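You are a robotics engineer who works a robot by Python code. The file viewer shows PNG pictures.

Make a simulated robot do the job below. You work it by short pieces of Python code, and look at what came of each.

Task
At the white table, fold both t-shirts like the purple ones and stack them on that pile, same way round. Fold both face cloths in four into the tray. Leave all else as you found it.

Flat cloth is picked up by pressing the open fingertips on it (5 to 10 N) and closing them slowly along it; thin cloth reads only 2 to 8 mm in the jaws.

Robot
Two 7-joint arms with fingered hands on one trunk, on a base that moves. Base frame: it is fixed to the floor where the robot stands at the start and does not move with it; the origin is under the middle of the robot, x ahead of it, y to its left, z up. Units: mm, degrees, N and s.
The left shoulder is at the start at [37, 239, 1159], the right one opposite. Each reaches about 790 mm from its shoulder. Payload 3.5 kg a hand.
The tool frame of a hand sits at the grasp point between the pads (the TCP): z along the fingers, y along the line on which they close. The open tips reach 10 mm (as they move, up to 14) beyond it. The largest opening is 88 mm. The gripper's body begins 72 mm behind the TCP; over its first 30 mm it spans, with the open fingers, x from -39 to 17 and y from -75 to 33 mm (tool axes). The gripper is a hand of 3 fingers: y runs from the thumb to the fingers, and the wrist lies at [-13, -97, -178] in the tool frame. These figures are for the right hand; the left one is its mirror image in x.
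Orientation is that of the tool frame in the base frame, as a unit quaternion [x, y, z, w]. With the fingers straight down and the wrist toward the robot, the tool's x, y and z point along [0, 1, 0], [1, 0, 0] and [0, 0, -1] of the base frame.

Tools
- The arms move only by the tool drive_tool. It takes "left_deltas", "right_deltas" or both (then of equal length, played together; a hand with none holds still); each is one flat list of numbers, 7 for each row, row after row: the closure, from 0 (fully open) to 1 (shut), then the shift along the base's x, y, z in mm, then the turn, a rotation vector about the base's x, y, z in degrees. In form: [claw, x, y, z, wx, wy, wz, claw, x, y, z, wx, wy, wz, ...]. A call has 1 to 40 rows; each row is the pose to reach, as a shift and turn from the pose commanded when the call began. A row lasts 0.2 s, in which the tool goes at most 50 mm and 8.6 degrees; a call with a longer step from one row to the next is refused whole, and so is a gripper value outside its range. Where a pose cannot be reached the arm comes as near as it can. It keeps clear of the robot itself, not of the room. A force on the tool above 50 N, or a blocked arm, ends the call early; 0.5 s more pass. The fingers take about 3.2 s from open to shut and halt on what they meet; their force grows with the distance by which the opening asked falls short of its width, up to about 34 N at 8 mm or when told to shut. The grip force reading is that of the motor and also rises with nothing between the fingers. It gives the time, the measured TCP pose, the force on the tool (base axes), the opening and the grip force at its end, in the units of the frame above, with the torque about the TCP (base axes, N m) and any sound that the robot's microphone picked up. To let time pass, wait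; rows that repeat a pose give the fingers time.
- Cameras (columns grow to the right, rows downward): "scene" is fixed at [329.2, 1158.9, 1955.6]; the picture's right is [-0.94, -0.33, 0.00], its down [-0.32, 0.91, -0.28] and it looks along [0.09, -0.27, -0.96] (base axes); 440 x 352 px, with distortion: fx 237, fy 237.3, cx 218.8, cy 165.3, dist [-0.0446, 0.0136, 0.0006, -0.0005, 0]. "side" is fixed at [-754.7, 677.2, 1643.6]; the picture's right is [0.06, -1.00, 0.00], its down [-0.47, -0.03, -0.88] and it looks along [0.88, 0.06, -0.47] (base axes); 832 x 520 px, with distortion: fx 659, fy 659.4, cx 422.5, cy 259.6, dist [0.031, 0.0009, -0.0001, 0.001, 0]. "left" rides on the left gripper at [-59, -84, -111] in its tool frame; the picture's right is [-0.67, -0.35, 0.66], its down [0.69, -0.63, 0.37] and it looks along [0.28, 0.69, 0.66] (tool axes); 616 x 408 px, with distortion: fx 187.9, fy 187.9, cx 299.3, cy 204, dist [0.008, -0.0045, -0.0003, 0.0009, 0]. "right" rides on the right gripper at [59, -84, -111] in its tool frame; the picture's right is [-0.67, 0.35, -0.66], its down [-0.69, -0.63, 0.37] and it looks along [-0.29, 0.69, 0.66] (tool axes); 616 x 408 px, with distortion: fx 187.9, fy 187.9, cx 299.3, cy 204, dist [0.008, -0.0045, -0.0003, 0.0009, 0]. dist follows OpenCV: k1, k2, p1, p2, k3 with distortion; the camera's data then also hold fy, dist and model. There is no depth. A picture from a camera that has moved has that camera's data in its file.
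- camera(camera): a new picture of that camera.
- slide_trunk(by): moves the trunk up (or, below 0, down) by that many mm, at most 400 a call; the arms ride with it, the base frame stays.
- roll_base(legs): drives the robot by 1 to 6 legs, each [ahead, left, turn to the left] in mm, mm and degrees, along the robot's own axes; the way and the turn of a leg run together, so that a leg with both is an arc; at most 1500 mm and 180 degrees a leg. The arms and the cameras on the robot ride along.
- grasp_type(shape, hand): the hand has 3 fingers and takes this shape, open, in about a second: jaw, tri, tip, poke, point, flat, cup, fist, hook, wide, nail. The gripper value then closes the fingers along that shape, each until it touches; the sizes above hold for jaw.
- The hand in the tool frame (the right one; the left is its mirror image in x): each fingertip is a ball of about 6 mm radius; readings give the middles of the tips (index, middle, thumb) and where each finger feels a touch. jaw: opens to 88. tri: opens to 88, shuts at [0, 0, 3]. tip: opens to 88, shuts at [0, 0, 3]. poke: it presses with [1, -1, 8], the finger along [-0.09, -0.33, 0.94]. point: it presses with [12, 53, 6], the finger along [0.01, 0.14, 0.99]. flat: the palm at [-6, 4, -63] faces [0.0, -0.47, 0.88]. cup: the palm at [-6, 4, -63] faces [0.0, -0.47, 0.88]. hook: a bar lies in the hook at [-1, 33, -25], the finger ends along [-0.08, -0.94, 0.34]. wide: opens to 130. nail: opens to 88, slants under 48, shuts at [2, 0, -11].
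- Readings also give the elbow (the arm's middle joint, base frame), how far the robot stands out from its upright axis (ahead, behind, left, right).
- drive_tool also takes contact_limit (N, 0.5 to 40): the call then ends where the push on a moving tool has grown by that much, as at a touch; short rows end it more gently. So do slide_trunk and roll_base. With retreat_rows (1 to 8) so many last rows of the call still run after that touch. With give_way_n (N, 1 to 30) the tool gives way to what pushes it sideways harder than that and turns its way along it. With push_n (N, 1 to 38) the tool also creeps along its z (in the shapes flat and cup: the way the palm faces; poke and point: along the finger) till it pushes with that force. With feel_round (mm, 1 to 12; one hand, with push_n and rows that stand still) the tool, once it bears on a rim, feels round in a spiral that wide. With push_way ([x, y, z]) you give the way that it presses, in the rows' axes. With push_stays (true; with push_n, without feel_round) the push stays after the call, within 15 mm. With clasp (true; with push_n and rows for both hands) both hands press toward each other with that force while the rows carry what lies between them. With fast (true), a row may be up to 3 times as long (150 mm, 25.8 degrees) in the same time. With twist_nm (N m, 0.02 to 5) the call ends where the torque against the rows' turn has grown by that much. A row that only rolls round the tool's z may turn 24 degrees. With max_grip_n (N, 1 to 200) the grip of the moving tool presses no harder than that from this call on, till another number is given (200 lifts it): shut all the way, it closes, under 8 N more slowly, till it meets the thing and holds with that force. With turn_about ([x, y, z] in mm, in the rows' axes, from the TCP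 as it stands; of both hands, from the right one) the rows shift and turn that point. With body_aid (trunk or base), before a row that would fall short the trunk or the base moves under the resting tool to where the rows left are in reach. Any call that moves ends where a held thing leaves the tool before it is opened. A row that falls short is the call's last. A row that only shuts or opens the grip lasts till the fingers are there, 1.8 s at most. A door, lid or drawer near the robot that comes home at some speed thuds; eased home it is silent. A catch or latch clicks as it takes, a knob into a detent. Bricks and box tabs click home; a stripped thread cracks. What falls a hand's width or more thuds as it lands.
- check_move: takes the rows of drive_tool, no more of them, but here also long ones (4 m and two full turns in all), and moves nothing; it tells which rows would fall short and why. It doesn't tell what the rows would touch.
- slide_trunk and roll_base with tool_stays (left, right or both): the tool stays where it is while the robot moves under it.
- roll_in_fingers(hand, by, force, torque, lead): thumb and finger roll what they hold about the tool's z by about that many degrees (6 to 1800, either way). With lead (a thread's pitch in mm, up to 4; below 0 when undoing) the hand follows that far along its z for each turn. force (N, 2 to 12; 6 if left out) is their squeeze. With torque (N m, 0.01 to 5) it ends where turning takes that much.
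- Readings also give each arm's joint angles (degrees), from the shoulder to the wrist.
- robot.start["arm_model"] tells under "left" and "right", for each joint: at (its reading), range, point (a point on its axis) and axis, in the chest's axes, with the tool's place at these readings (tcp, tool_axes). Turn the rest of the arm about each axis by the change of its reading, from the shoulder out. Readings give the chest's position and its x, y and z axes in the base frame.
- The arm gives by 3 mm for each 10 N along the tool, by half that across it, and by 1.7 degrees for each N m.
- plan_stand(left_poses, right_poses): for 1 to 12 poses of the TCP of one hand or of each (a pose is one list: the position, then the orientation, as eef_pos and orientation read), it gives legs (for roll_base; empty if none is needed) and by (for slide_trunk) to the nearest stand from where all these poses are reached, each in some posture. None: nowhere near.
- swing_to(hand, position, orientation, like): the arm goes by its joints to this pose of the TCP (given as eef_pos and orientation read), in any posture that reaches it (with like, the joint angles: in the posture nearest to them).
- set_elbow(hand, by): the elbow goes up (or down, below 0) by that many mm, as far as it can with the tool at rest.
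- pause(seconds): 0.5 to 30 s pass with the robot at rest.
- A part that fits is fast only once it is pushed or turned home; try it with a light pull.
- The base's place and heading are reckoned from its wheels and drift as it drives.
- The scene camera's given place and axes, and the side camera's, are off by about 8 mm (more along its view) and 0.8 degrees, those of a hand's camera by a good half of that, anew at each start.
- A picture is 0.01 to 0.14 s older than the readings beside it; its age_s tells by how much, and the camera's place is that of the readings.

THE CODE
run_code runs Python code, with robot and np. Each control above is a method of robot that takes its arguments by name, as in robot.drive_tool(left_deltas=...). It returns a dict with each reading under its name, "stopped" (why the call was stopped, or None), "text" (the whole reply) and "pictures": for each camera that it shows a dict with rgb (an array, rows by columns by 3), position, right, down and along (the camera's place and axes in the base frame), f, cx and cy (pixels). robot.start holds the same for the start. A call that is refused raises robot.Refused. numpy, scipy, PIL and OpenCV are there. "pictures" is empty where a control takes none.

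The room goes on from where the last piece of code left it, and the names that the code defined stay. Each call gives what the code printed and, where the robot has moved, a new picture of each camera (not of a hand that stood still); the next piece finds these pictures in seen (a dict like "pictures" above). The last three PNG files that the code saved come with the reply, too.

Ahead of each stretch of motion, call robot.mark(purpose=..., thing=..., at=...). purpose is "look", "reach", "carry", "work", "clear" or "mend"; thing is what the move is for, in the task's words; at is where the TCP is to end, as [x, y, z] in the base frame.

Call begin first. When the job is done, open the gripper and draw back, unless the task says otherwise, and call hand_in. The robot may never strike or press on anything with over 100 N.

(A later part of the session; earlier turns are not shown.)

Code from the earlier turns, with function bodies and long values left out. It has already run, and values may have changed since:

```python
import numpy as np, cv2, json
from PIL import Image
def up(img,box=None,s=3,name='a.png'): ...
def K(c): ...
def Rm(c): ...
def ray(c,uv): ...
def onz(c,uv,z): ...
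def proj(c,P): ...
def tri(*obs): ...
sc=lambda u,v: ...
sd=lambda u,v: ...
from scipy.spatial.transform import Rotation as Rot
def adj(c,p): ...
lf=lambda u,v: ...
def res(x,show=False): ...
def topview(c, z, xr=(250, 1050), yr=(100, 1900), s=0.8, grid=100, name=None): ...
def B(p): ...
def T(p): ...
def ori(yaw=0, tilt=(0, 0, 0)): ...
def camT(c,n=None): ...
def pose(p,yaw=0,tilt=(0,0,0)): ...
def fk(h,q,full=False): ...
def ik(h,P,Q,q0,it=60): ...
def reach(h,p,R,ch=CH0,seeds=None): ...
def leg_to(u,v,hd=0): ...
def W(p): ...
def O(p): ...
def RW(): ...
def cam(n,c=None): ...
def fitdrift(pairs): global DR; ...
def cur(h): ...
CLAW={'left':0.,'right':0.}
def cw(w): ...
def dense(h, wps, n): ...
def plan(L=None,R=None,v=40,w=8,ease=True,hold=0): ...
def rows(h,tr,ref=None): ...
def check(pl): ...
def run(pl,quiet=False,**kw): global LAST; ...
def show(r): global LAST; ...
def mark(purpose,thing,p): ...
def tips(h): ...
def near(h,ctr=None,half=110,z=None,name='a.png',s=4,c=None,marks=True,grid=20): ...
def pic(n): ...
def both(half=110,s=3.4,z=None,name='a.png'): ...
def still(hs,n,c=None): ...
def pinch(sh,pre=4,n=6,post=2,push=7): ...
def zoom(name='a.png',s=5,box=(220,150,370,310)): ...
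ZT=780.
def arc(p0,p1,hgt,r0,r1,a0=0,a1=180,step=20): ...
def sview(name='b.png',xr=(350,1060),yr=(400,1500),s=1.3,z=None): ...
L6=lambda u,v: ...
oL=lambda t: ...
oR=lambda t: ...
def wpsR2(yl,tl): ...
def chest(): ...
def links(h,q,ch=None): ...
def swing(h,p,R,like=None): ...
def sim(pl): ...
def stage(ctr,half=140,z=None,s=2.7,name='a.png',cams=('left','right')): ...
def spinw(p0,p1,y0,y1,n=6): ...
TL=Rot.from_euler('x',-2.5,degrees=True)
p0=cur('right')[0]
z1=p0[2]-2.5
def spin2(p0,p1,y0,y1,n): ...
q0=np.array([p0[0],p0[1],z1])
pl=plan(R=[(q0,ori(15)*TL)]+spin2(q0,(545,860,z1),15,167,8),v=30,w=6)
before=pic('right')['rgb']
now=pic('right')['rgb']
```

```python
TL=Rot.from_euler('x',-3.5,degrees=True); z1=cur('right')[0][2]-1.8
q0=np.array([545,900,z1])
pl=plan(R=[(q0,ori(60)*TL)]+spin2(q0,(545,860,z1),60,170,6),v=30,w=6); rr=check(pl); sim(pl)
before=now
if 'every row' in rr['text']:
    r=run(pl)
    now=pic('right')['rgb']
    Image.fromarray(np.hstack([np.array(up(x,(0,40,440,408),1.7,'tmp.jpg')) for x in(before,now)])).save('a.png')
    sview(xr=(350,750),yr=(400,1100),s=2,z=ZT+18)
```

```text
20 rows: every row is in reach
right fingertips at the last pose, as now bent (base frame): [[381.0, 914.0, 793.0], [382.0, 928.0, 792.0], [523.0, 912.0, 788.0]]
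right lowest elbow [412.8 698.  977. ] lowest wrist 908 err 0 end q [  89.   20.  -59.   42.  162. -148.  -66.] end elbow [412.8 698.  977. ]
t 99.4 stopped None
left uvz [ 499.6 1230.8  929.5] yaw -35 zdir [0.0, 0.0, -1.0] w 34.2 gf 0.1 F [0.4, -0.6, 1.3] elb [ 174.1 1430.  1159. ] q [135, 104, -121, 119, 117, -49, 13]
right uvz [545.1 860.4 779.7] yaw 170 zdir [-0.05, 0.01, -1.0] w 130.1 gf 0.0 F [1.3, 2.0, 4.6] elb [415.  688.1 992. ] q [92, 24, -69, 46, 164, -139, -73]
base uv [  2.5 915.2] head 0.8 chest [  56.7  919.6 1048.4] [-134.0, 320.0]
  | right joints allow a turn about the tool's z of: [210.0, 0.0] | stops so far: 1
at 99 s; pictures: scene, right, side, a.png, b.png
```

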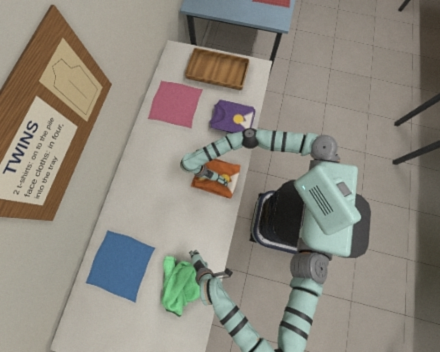

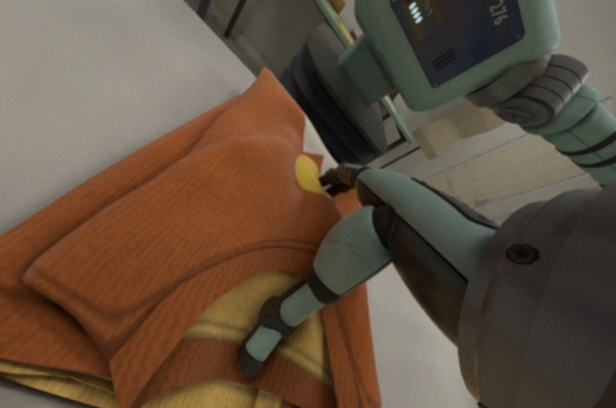

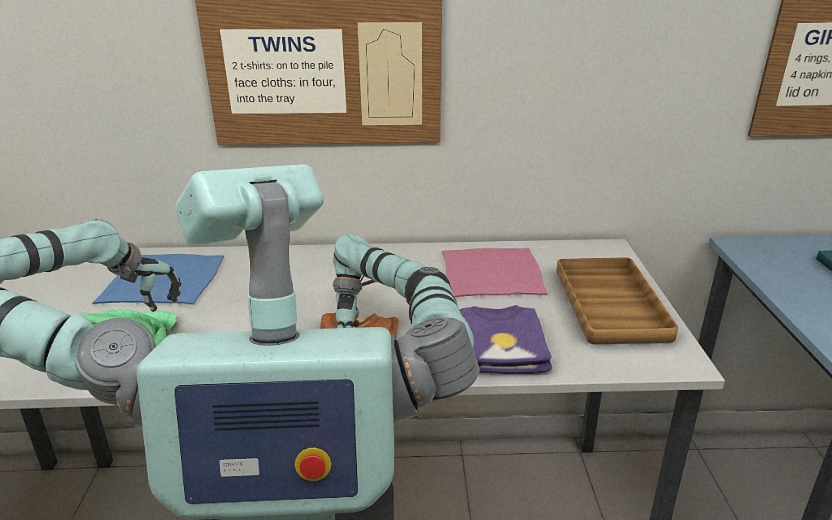

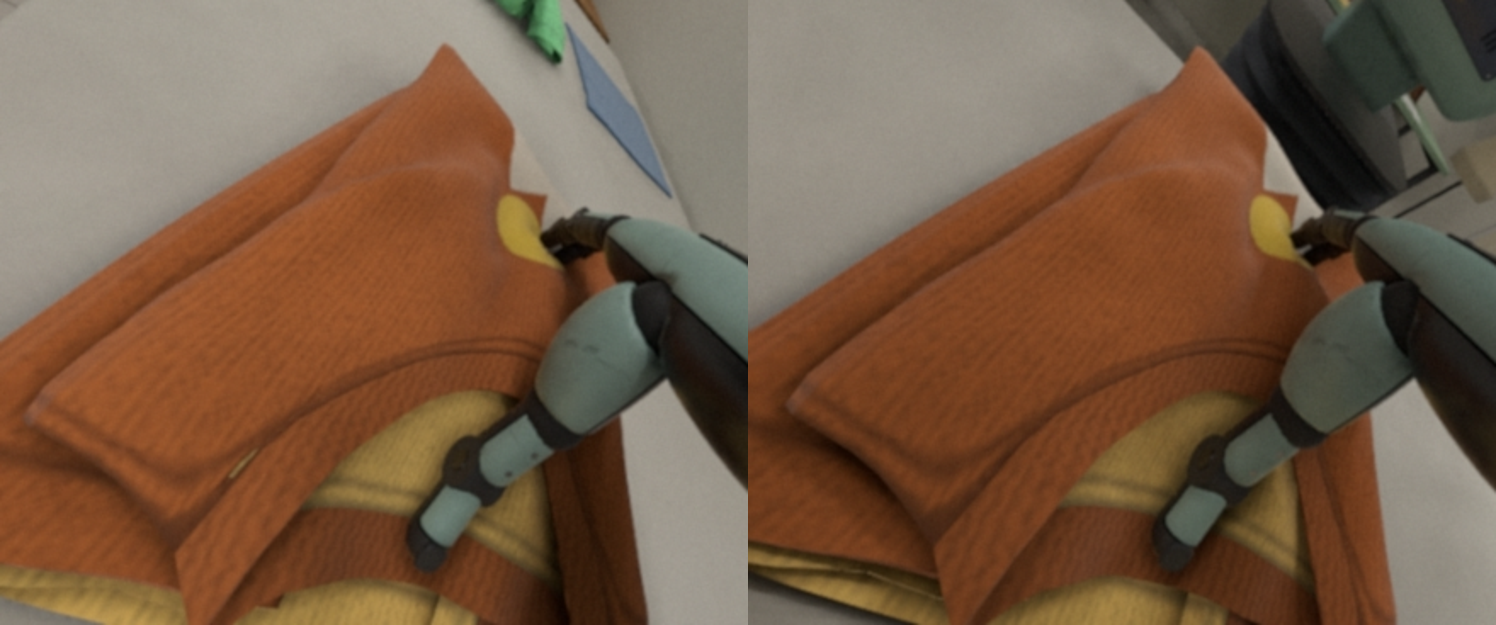

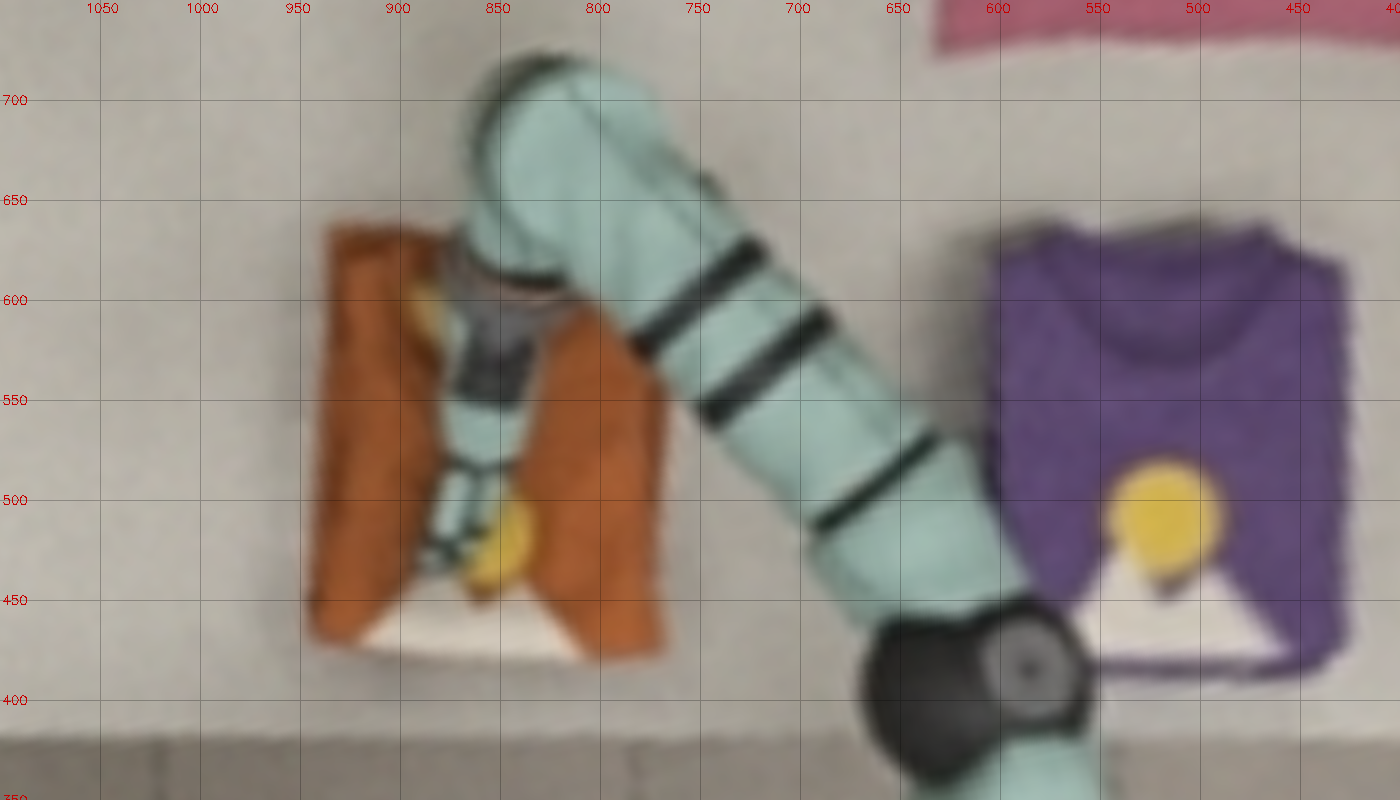

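```python
c=cw(42)
mark('reach','yellow t-shirt',(444,791,835))
pl=plan(R=[((545,860,850),ori(168))]+[((545-i*17,860-i*14,870),ori(168-i*29)) for i in range(1,6)],
        L=[((500,1225,930),None,c)]+[((500-i*10,1225-i*50,925-i*7),ori(-35+2*i),c) for i in range(1,6)],v=45,w=8.4); rr=check(pl); sim(pl)
if 'every row' in rr['text']:
    run(pl,quiet=True)
    r=robot.grasp_type(shape='jaw',hand='right'); LAST=r; CLAW['right']=0.
    pl=plan(L=[((449,923,835),ori(-18),c)],R=[((445,791,835),ori(18),c)],v=20,hold=5); 
    for h in pl: pl[h]=[(p,R,c) for p,R,_ in pl[h]]
    rr=check(pl); sim(pl)
    if 'every row' in rr['text']:
        r=run(pl); both(z=ZT+12); sview(xr=(350,750),yr=(400,1100),s=2,z=ZT+18)
```

```text
20 rows: right hand would fall short: row 2, 3 (row 2: joint 5 at its end (1 is at the shoulder); short by 46.0 mm and 2.0 degrees; another posture of the arm reaches the last pose; with body_aid the robot looks for a place from which the rows are in reach)
left fingertips at the last pose, as now bent (base frame): [[364.0, 1007.0, 887.0], [369.0, 1020.0, 887.0], [323.0, 1026.0, 888.0]]
right fingertips at the last pose, as now bent (base frame): [[433.0, 875.0, 881.0], [442.0, 863.0, 879.0], [313.0, 802.0, 881.0]]
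left lowest elbow [ 178.3 1428.8 1159.3] lowest wrist 1024 err 0 end q [ 134.   58. -112.  134.   74.  -59.  110.] end elbow [ 344.1 1271.3 1218. ]
right lowest elbow [341.9 512.3 934.2] lowest wrist 933 err 32 end q [  64.   62.  -39.  138.   87. -105.   91.] end elbow [319.5 469.7 969.8]
at 99 s; pictures: scene, side
```

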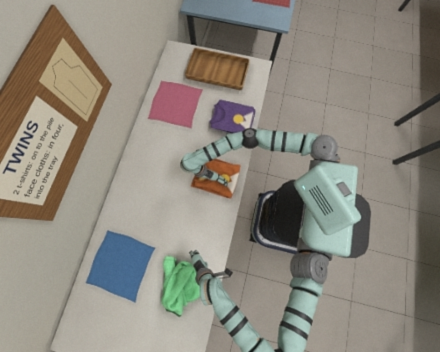

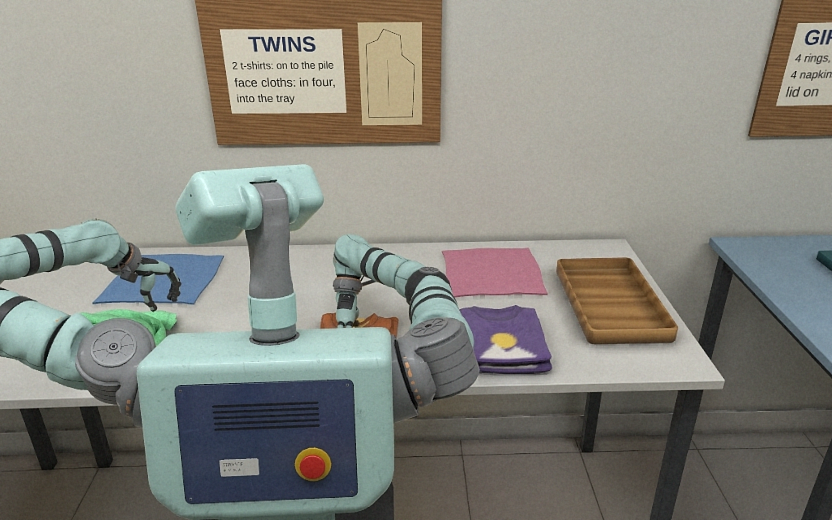

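```python
for tx,ty,yw in[(-3.5,0,166),(-8,0,166),(-12,0,165),(-3.5,6,166),(-3.5,-6,166),(-8,-6,166),(3,0,166)]:
    pl=plan(R=[((545,860,835),ori(yw)*Rot.from_euler('xy',[tx,ty],degrees=True)),((535,850,860),ori(135)*Rot.from_euler('xy',[tx/2,ty/2],degrees=True)),((510,830,870),ori(100))],v=25,w=8.4)
    print(tx,ty,yw,robot.check_move(right_deltas=rows('right',pl['right']))['text'].split('\n')[0])
```

```text
-3.5 0 166 right hand would fall short: row 2, 3, 4 (row 2: joint 5 at its end (1 is at the shoulder); short by 20.0 mm and 1.0 degrees; another posture of the arm reaches the last pose; with body_aid the robot looks for a place from which the rows are in reach)
-8 0 166 right hand would fall short: row 2, 3, 4, 5 (row 2: joint 5 at its end (1 is at the shoulder); short by 25.0 mm and 2.0 degrees; another posture of the arm reaches the last pose; with body_aid the robot looks for a place from which the rows are in reach)
-12 0 165 right hand would fall short: row 1, 2, 3, 4, 5 (row 1: joint 5 at its end (1 is at the shoulder); short by 5.0 mm and 1.0 degrees; another posture of the arm reaches the last pose; with body_aid the robot looks for a place from which the rows are in reach)
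-3.5 6 166 right hand would fall short: row 2, 3, 4, 5 (row 2: joint 5 at its end (1 is at the shoulder); short by 23.0 mm and 3.0 degrees; another posture of the arm reaches the last pose; with body_aid the robot looks for a place from which the rows are in reach)
-3.5 -6 166 right hand would fall short: row 2, 3 (row 2: joint 5 at its end (1 is at the shoulder); short by 13.0 mm and 1.0 degrees; another posture of the arm reaches the last pose; with body_aid the robot looks for a place from which the rows are in reach)
-8 -6 166 right hand would fall short: row 2, 3, 4 (row 2: joint 5 at its end (1 is at the shoulder); short by 23.0 mm and 3.0 degrees; another posture of the arm reaches the last pose; with body_aid the robot looks for a place from which the rows are in reach)
3 0 166 every row is in reach
at 99 s; pictures: scene, side
```

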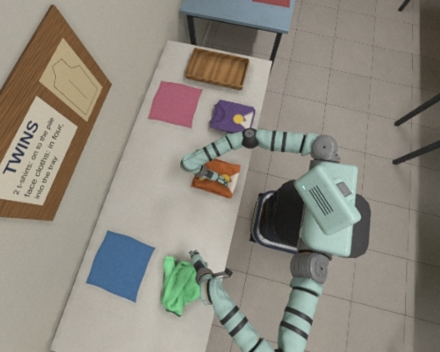

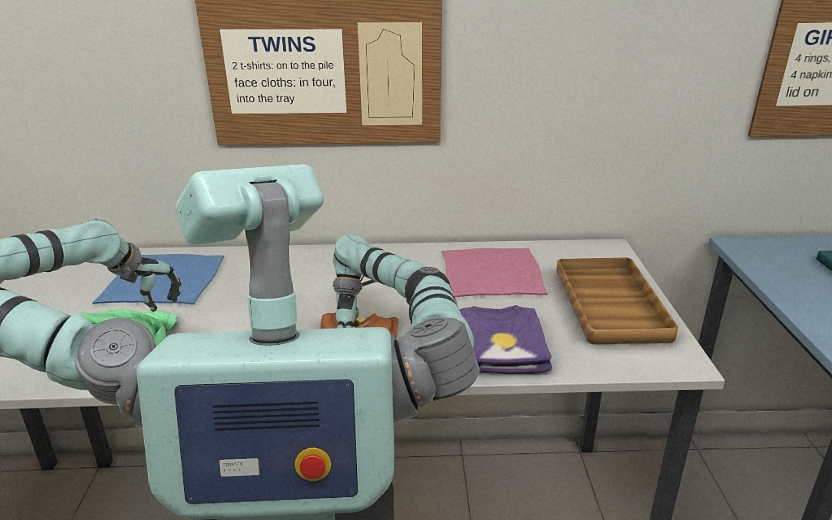

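```python
ex=lambda a:Rot.from_euler('x',a,degrees=True)
mark('reach','yellow t-shirt',(445,791,835))
pl=plan(R=[((545,860,835),ori(166)*ex(4))]+[((545-i*17,860-i*14,865),ori(166-i*29)*ex(4-.8*i)) for i in range(1,6)],
        L=[((500,1225,930),None,c)]+[((500-i*10,1225-i*50,925-i*7),ori(-35+2*i),c) for i in range(1,6)],v=40,w=8.4); rr=check(pl); sim(pl)
if 'every row' in rr['text']:
    run(pl,quiet=True)
    r=robot.grasp_type(shape='jaw',hand='right'); LAST=r; CLAW['right']=0.
    pl=plan(L=[((449,923,835),ori(-18),c)],R=[((445,791,835),ori(18),c)],v=20,hold=3); 
    for h in pl: pl[h]=[(p,R,c) for p,R,_ in pl[h]]
    rr=check(pl); sim(pl)
    if 'every row' in rr['text']:
        r=run(pl); both(z=ZT+12); sview(xr=(350,750),yr=(400,1100),s=2,z=ZT+18)
```

```text
20 rows: every row is in reach
left fingertips at the last pose, as now bent (base frame): [[364.0, 1007.0, 887.0], [369.0, 1020.0, 887.0], [323.0, 1026.0, 888.0]]
right fingertips at the last pose, as now bent (base frame): [[435.0, 873.0, 876.0], [443.0, 860.0, 874.0], [312.0, 804.0, 876.0]]
left lowest elbow [ 178.5 1428.7 1159.4] lowest wrist 1024 err 0 end q [ 134.   58. -112.  134.   74.  -59.  110.] end elbow [ 344.1 1271.4 1217.9]
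right lowest elbow [416.5 680.  990.6] lowest wrist 932 err 0 end q [ 80.  71. -60. 139.  81. -90.  96.] end elbow [ 324.5  460.4 1042.7]
8 rows: every row is in reach
left fingertips at the last pose, as now bent (base frame): [[374.0, 958.0, 832.0], [378.0, 972.0, 832.0], [323.0, 974.0, 833.0]]
right fingertips at the last pose, as now bent (base frame): [[403.0, 864.0, 833.0], [410.0, 850.0, 832.0], [314.0, 817.0, 834.0]]
left lowest elbow [ 387.9 1193.4 1185. ] lowest wrist 969 err 0 end q [ 128.   41. -111.  128.   70.  -69.  131.] end elbow [ 387.9 1193.4 1185. ]
right lowest elbow [ 329.6  463.9 1037.7] lowest wrist 969 err 0 end q [ 81.  70. -69. 141.  73. -91. 105.] end elbow [ 329.6  463.9 1037.7]
t 107.3 stopped None
left uvz [448.9 922.9 834.9] yaw -18 zdir [0.0, 0.0, -1.0] w 41.0 gf 0.1 F [0.0, 0.8, 2.4] elb [ 385.1 1195.7 1186. ] q [128, 41, -111, 128, 71, -70, 131]
right uvz [445.4 792.4 835.4] yaw 18 zdir [-0.0, 0.01, -1.0] w 42.2 gf 0.1 F [2.3, 2.2, 0.7] elb [ 326.3  465.7 1040. ] q [81, 70, -68, 142, 73, -91, 105]
base uv [  2.5 915.2] head 0.8 chest [  56.6  917.4 1049.9] [-134.0, 320.0]
  | left joints allow a turn about the tool's z of: [50.0, -60.0] | right joints allow a turn about the tool's z of: [40.0, -150.0] | stops so far: 1
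at 107 s; pictures: scene, right, left, side, a.png, b.png
```

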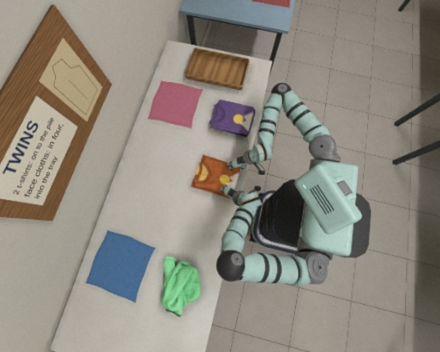

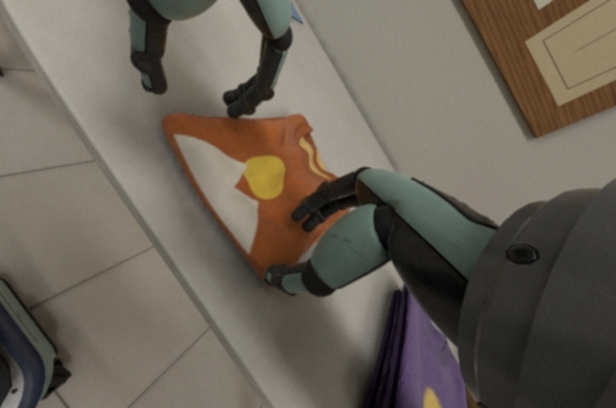

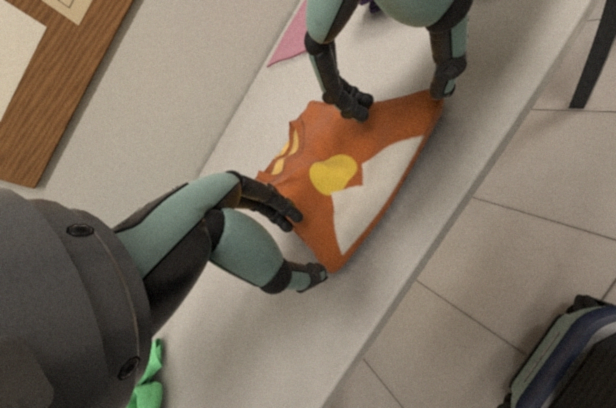

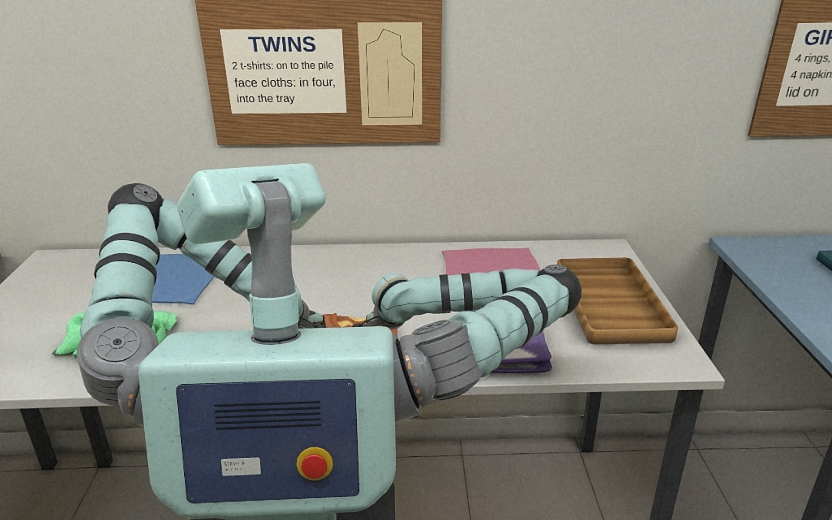

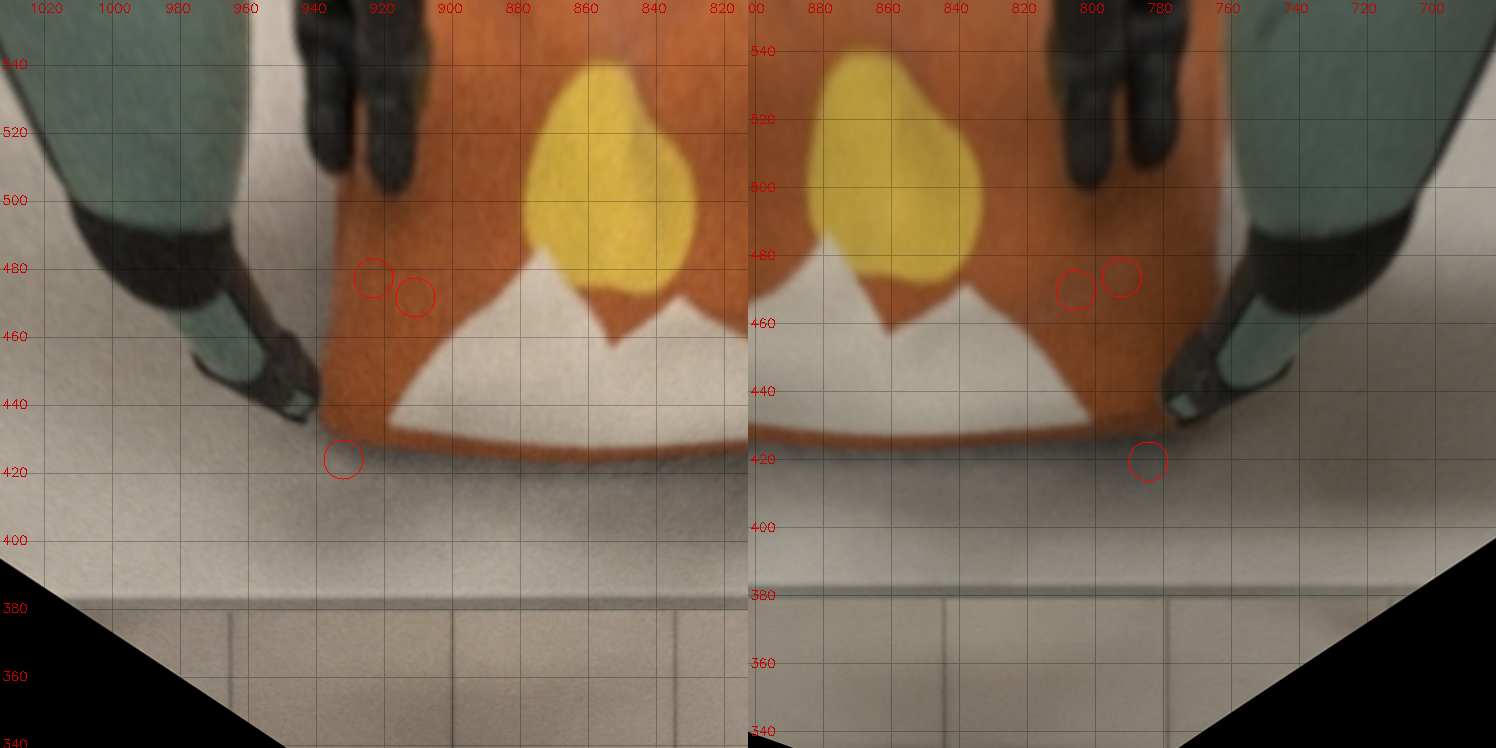

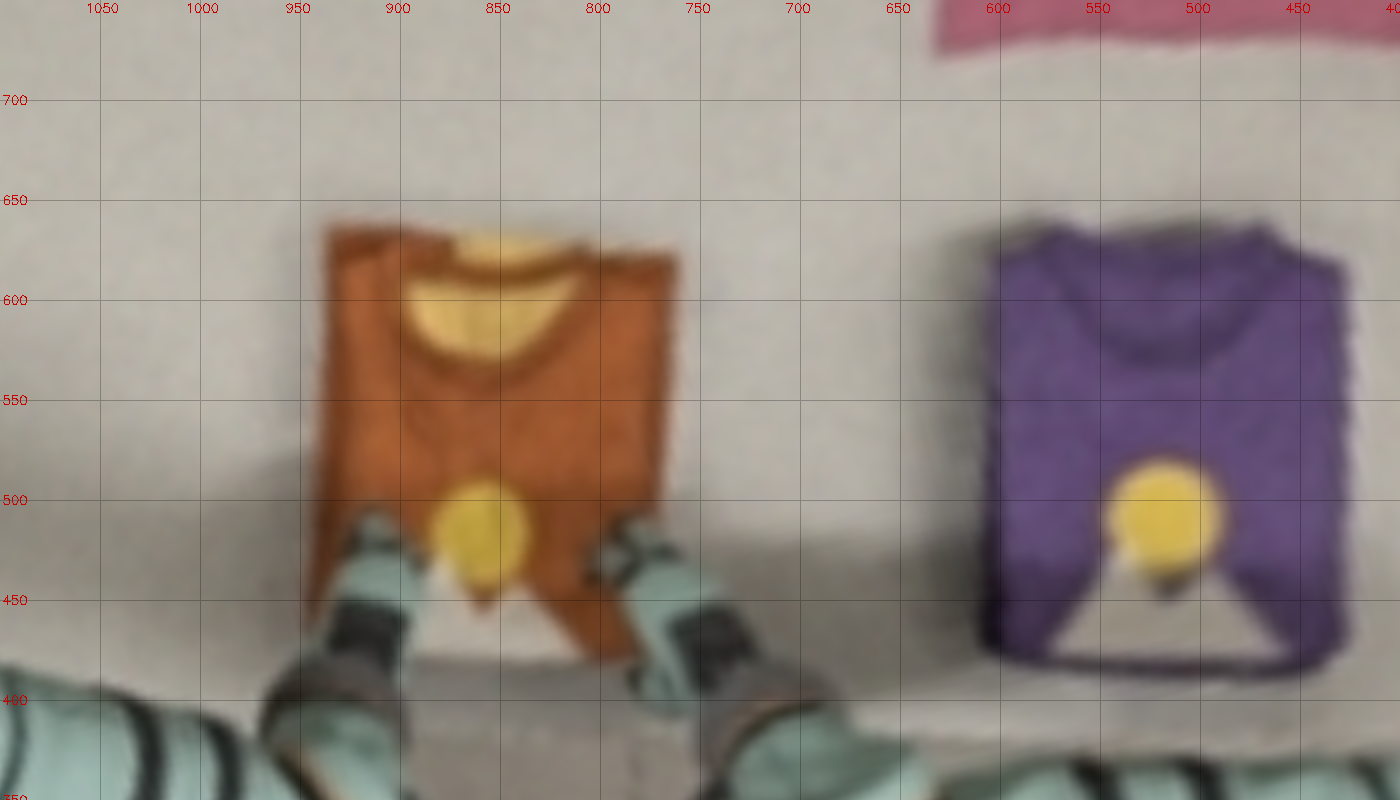

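```python
mark('reach','yellow t-shirt',(444,792,795))
ok=False
for tl in(-5,-3,0):
    pl=plan(L=[((446,914,798),ori(-17)*ex(tl))],R=[((444,792,798),ori(17)*ex(tl))],v=20); rr=check(pl); sim(pl)
    if 'every row' in rr['text']: ok=True; break
print(tl)
if ok:
    run(pl,quiet=True)
    r=pinch({'left':(9,0),'right':(9,0)},pre=4,n=8,push=6); print(tips('left'),tips('right')); zoom(box=(200,120,420,330),s=3.4)
```

```text
3 rows: every row is in reach
left fingertips at the last pose, as now bent (base frame): [[372.0, 949.0, 797.0], [376.0, 963.0, 797.0], [321.0, 964.0, 794.0]]
right fingertips at the last pose, as now bent (base frame): [[382.0, 852.0, 797.0], [387.0, 840.0, 797.0], [334.0, 826.0, 793.0]]
left lowest elbow [ 404.  1173.2 1148. ] lowest wrist 926 err 0 end q [ 121.   35. -113.  127.   60.  -78.  144.] end elbow [ 404.  1173.2 1148. ]
right lowest elbow [ 323.1  462.3 1001.2] lowest wrist 926 err 0 end q [ 73.  67. -71. 142.  57. -91. 109.] end elbow [ 323.1  462.3 1001.2]
-5
t 111.9 stopped None
left uvz [455.1 913.2 796.2] yaw -17 zdir [0.09, -0.02, -1.0] w 13.9 gf 11.8 F [-0.7, 0.1, 5.8] elb [ 401.8 1174.7 1148. ] q [122, 35, -113, 126, 60, -76, 142]
right uvz [453.3 792.1 797.1] yaw 17 zdir [0.09, 0.02, -1.0] w 1.5 gf 11.8 F [3.0, 1.9, 7.1] elb [ 319.   463.5 1003. ] q [72, 67, -71, 141, 56, -89, 107]
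base uv [  2.5 915.2] head 0.8 chest [  55.3  917.6 1050.3] [-134.0, 320.0]
  | left joints allow a turn about the tool's z of: [180.0, -30.0] | right joints allow a turn about the tool's z of: [40.0, -310.0] | stops so far: 1
[[463.9 905.4 795.3]
 [468.9 918.9 795. ]
 [448.  914.6 795.2]] [[458.3 799.6 793.7]
 [462.5 785.5 793.3]
 [443.  791.  793.5]]
at 112 s; pictures: scene, right, left, side, a.png
```

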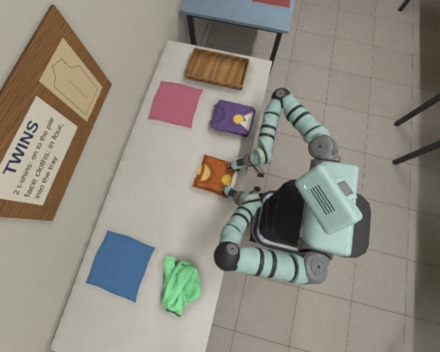

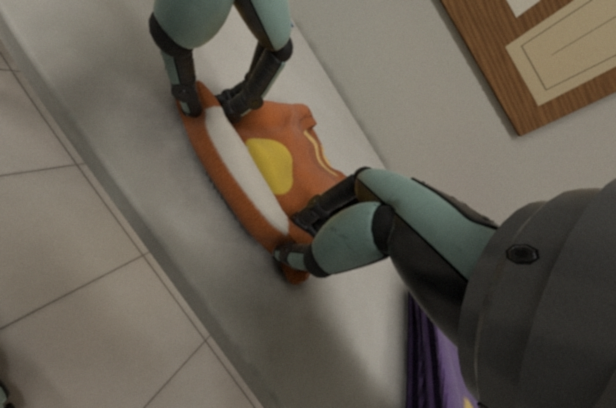

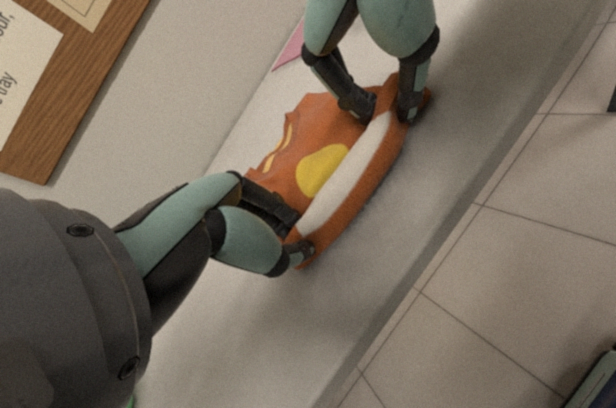

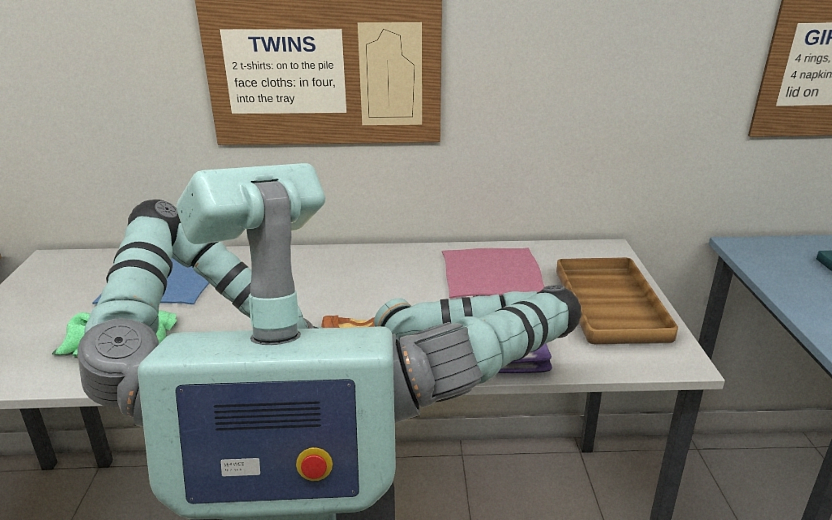

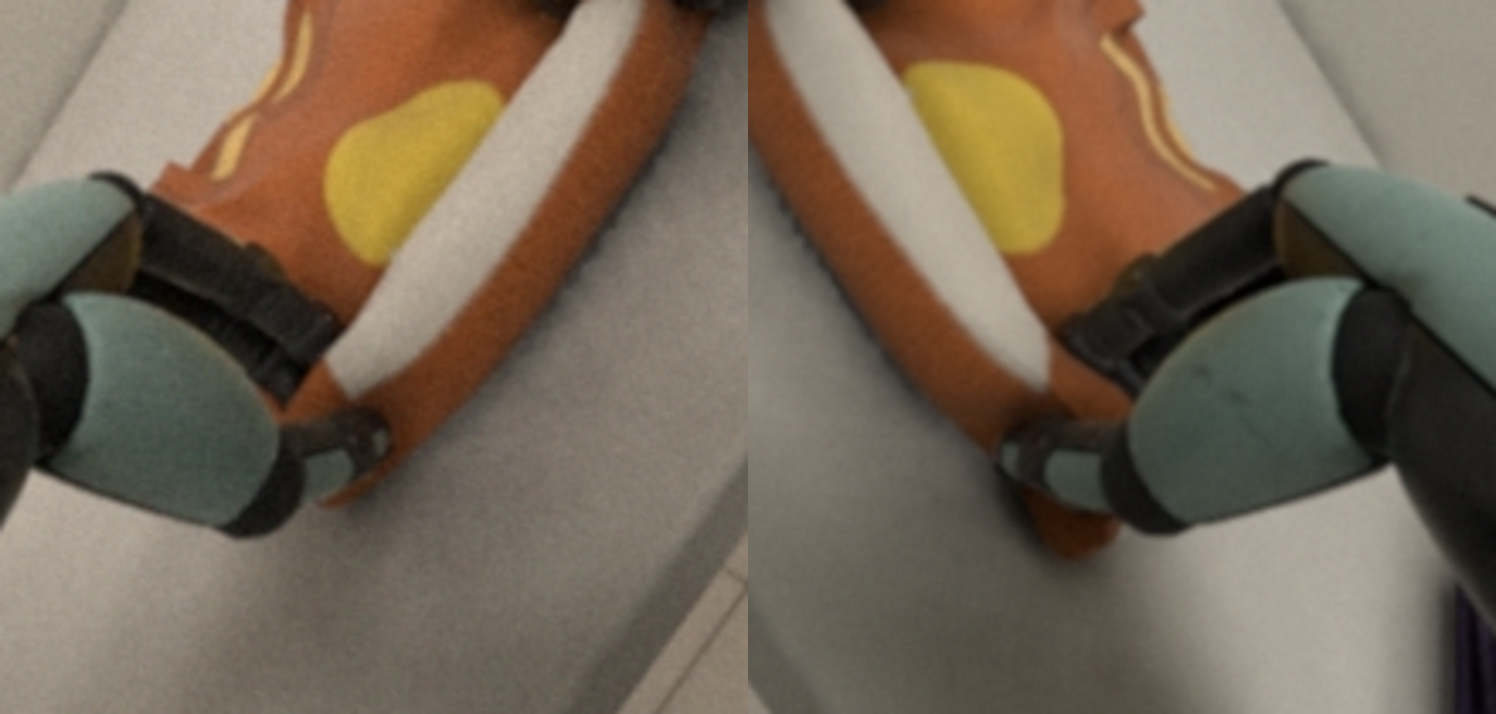

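```python
def pair(ctr,sep=121,yaw=20,tl=0,head=0,c=None):
    d=Rot.from_euler('z',head,degrees=True).apply([0,sep/2,0]); ctr=np.array(ctr,float)
    return (ctr+d,ori(-yaw+head,(0,tl,0)),c),(ctr-d,ori(yaw+head,(0,tl,0)),c)
def pairs(lst,**k):
    w=[pair(*a,**k) if isinstance(a[0],(tuple,list,np.ndarray)) else pair(a,**k) for a in lst]
    return dict(L=[a for a,b in w],R=[b for a,b in w])
mark('carry','yellow t-shirt',(640,792,1040))
pl=plan(**pairs([((475,853,860),121,20,-3),((520,853,935),121,22,-3),((585,853,995),121,24,-5),((635,853,1040),121,24,-8)]),v=32); rr=check(pl); sim(pl)
if 'every row' in rr['text']:
    r=run(pl); print(tips('left'),tips('right')); zoom(box=(200,120,420,330),s=3.4)
    up(pic('side')['rgb'],(200,140,500,340),4,'b.png')
```

```text
11 rows: every row is in reach
left fingertips at the last pose, as now bent (base frame): [[544.0, 973.0, 1037.0], [549.0, 987.0, 1039.0], [529.0, 982.0, 1037.0]]
right fingertips at the last pose, as now bent (base frame): [[552.0, 868.0, 1033.0], [559.0, 855.0, 1034.0], [538.0, 855.0, 1032.0]]
left lowest elbow [ 398.5 1178.8 1160.3] lowest wrist 940 err 0 end q [ 137.   44. -103.   84.  106.  -57.   65.] end elbow [ 360.4 1196.8 1233.2]
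right lowest elbow [ 324.6  463.2 1012.1] lowest wrist 940 err 0 end q [103.  62. -58.  96.  98. -86.  60.] end elbow [ 367.7  519.8 1115.4]
t 116.1 stopped None
left uvz [ 635.7  915.2 1037.9] yaw -24 zdir [0.14, -0.0, -0.99] w 8.8 gf 11.8 F [0.2, -0.3, 1.0] elb [ 360.8 1203.5 1228. ] q [136, 45, -100, 85, 105, -60, 66]
right uvz [ 635.   792.5 1036.7] yaw 24 zdir [0.13, -0.01, -0.99] w 1.0 gf 12.2 F [0.9, 1.1, -0.6] elb [ 365.8  520.6 1114. ] q [103, 62, -57, 97, 99, -87, 61]
base uv [  2.5 915.2] head 0.8 chest [  57.8  917.5 1048.9] [-134.0, 320.0]
  | left joints allow a turn about the tool's z of: [80.0, -80.0] | right joints allow a turn about the tool's z of: [90.0, -100.0] | stops so far: 1
[[ 643.2  906.4 1035.8]
 [ 649.   919.1 1036.8]
 [ 629.9  916.6 1036.4]] [[ 638.3  801.  1033.3]
 [ 643.9  786.9 1033.3]
 [ 625.1  790.1 1032.8]]
at 117 s; pictures: scene, right, left, side, a.png, b.png
```

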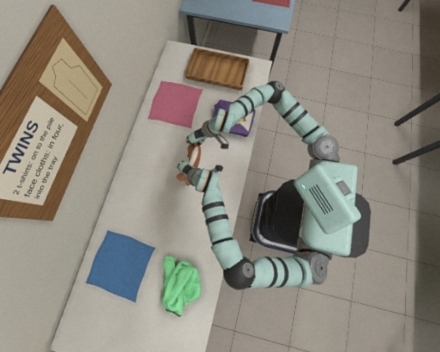

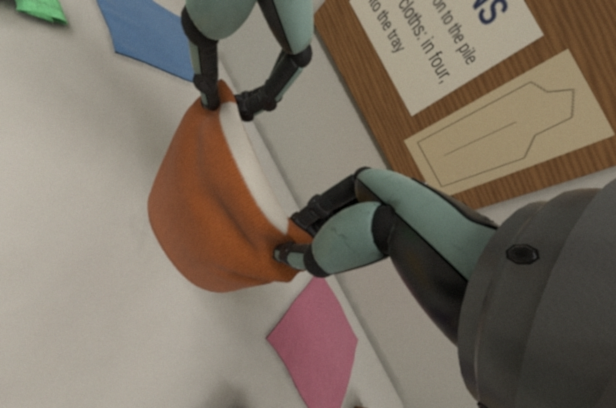

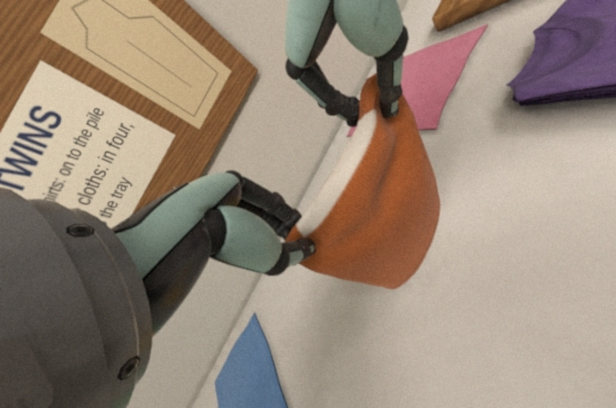

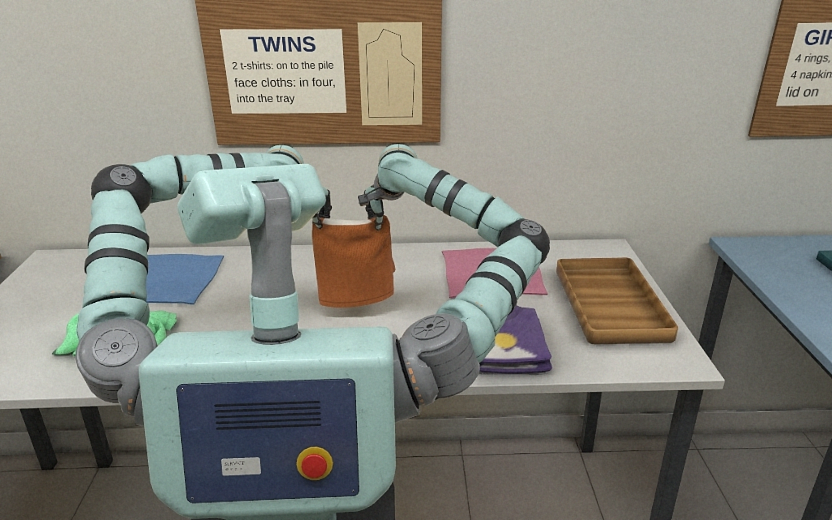

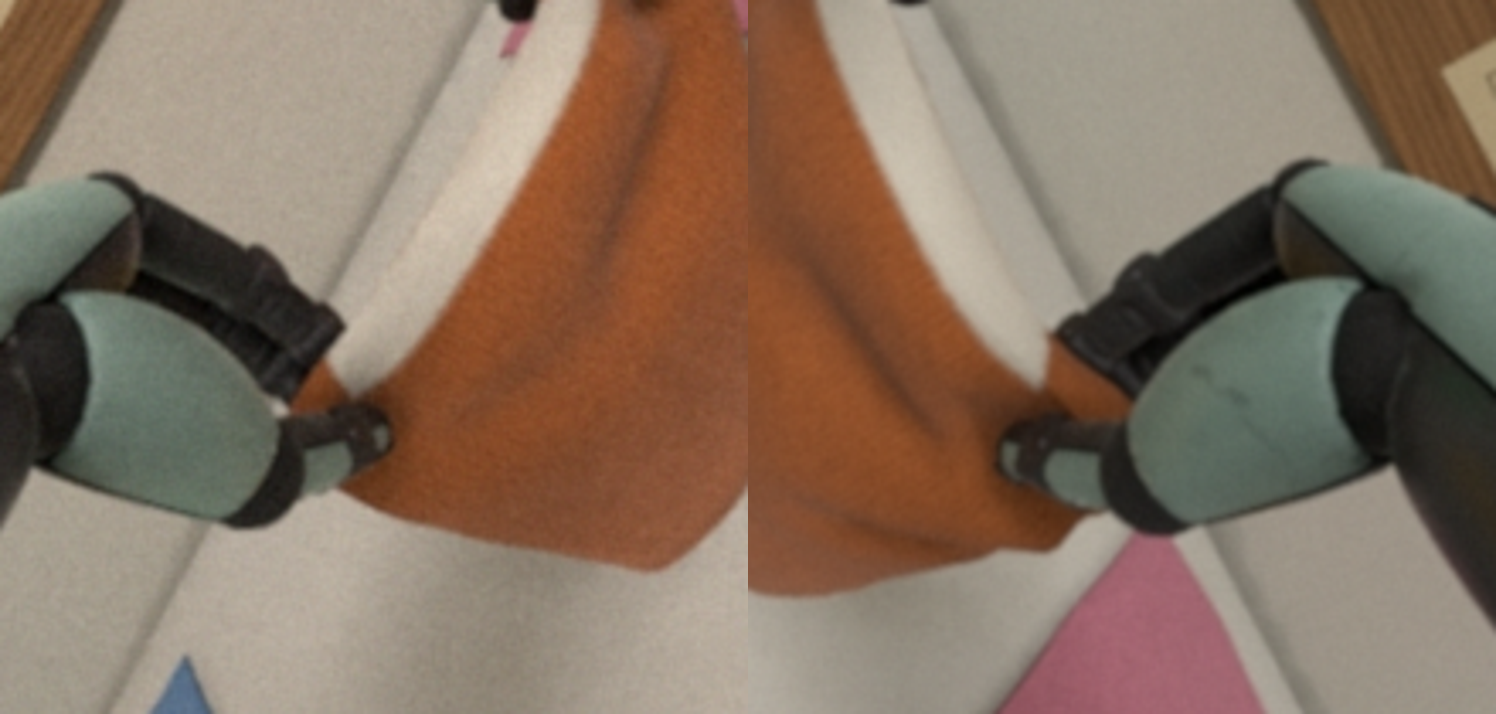

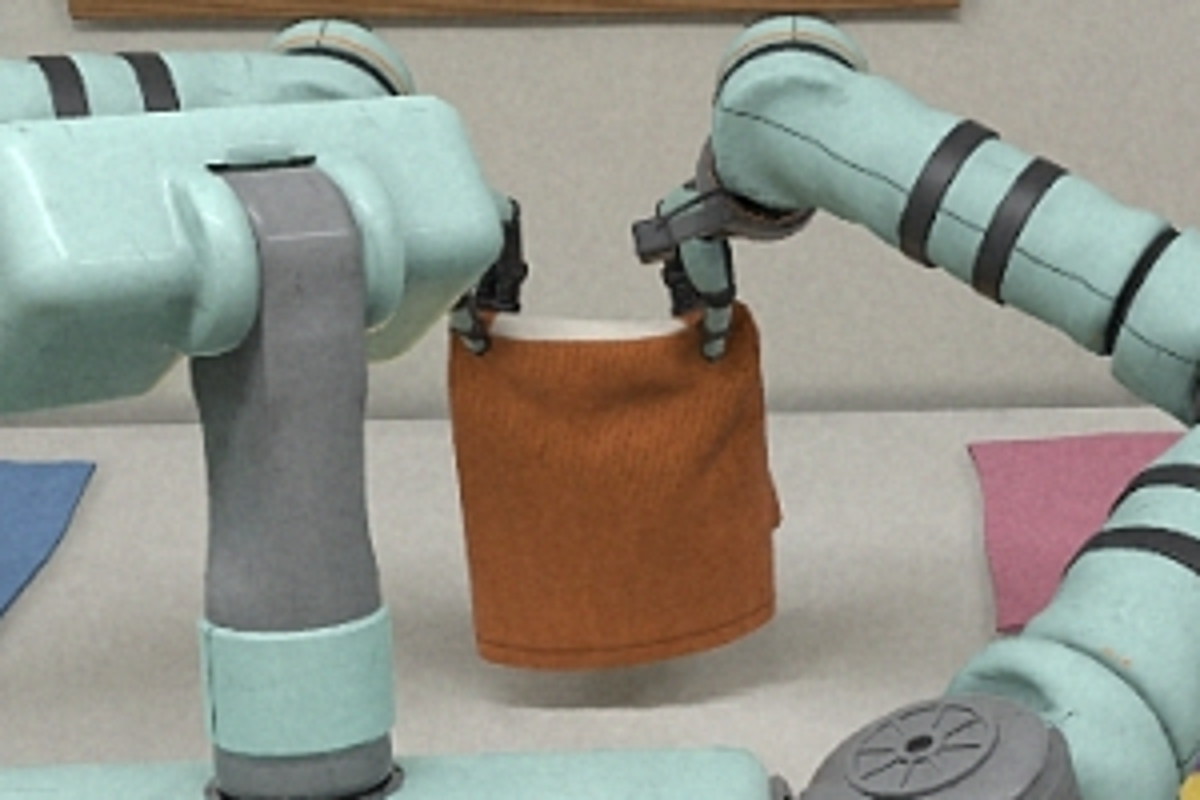

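```python
cl,cr,cd=cam('left'),cam('right'),cam('side')
print('hem left',tri((cl,(393,289)),(cd,(320,304.5))),'hem right',tri((cr,(218,292)),(cd,(393.5,292.5))),'mid',tri((cr,(150,220)),(cd,(345,306.5))))
mark('carry','yellow t-shirt',(635,462,1037))
r=robot.roll_base(legs=[[-4.6,-330,0]]); show(r)
stage((600,540),half=250,z=816,s=1.5); sview(xr=(350,1050),yr=(200,900),s=1.5,z=816);
```

```text
hem left (array([653.7, 937.6, 814.1]), [2.7, 2.7]) hem right (array([661.1, 763.3, 839.7]), [2.5, 2.5]) mid (array([631.1, 888.1, 824.5]), [9.1, 9.1])
t 119.2 stopped None
left uvz [ 635.1  594.3 1037.9] yaw -24 zdir [0.14, -0.0, -0.99] w 8.8 gf 11.7 F [2.1, -1.3, 0.7] elb [ 358.1  878.7 1228. ] q [136, 45, -100, 85, 105, -60, 66]
right uvz [ 635.7  471.8 1036.7] yaw 24 zdir [0.13, -0.01, -0.99] w 1.0 gf 11.9 F [-0.6, 1.1, -0.9] elb [ 368.2  196.2 1114. ] q [103, 62, -57, 96, 99, -87, 61]
base uv [  1.7 591.3] head 1.3 chest [  57.7  592.3 1048.9] [-134.0, 320.0]
  | stops so far: 1
at 120 s; pictures: scene, right, left, side, a.png, b.png
```

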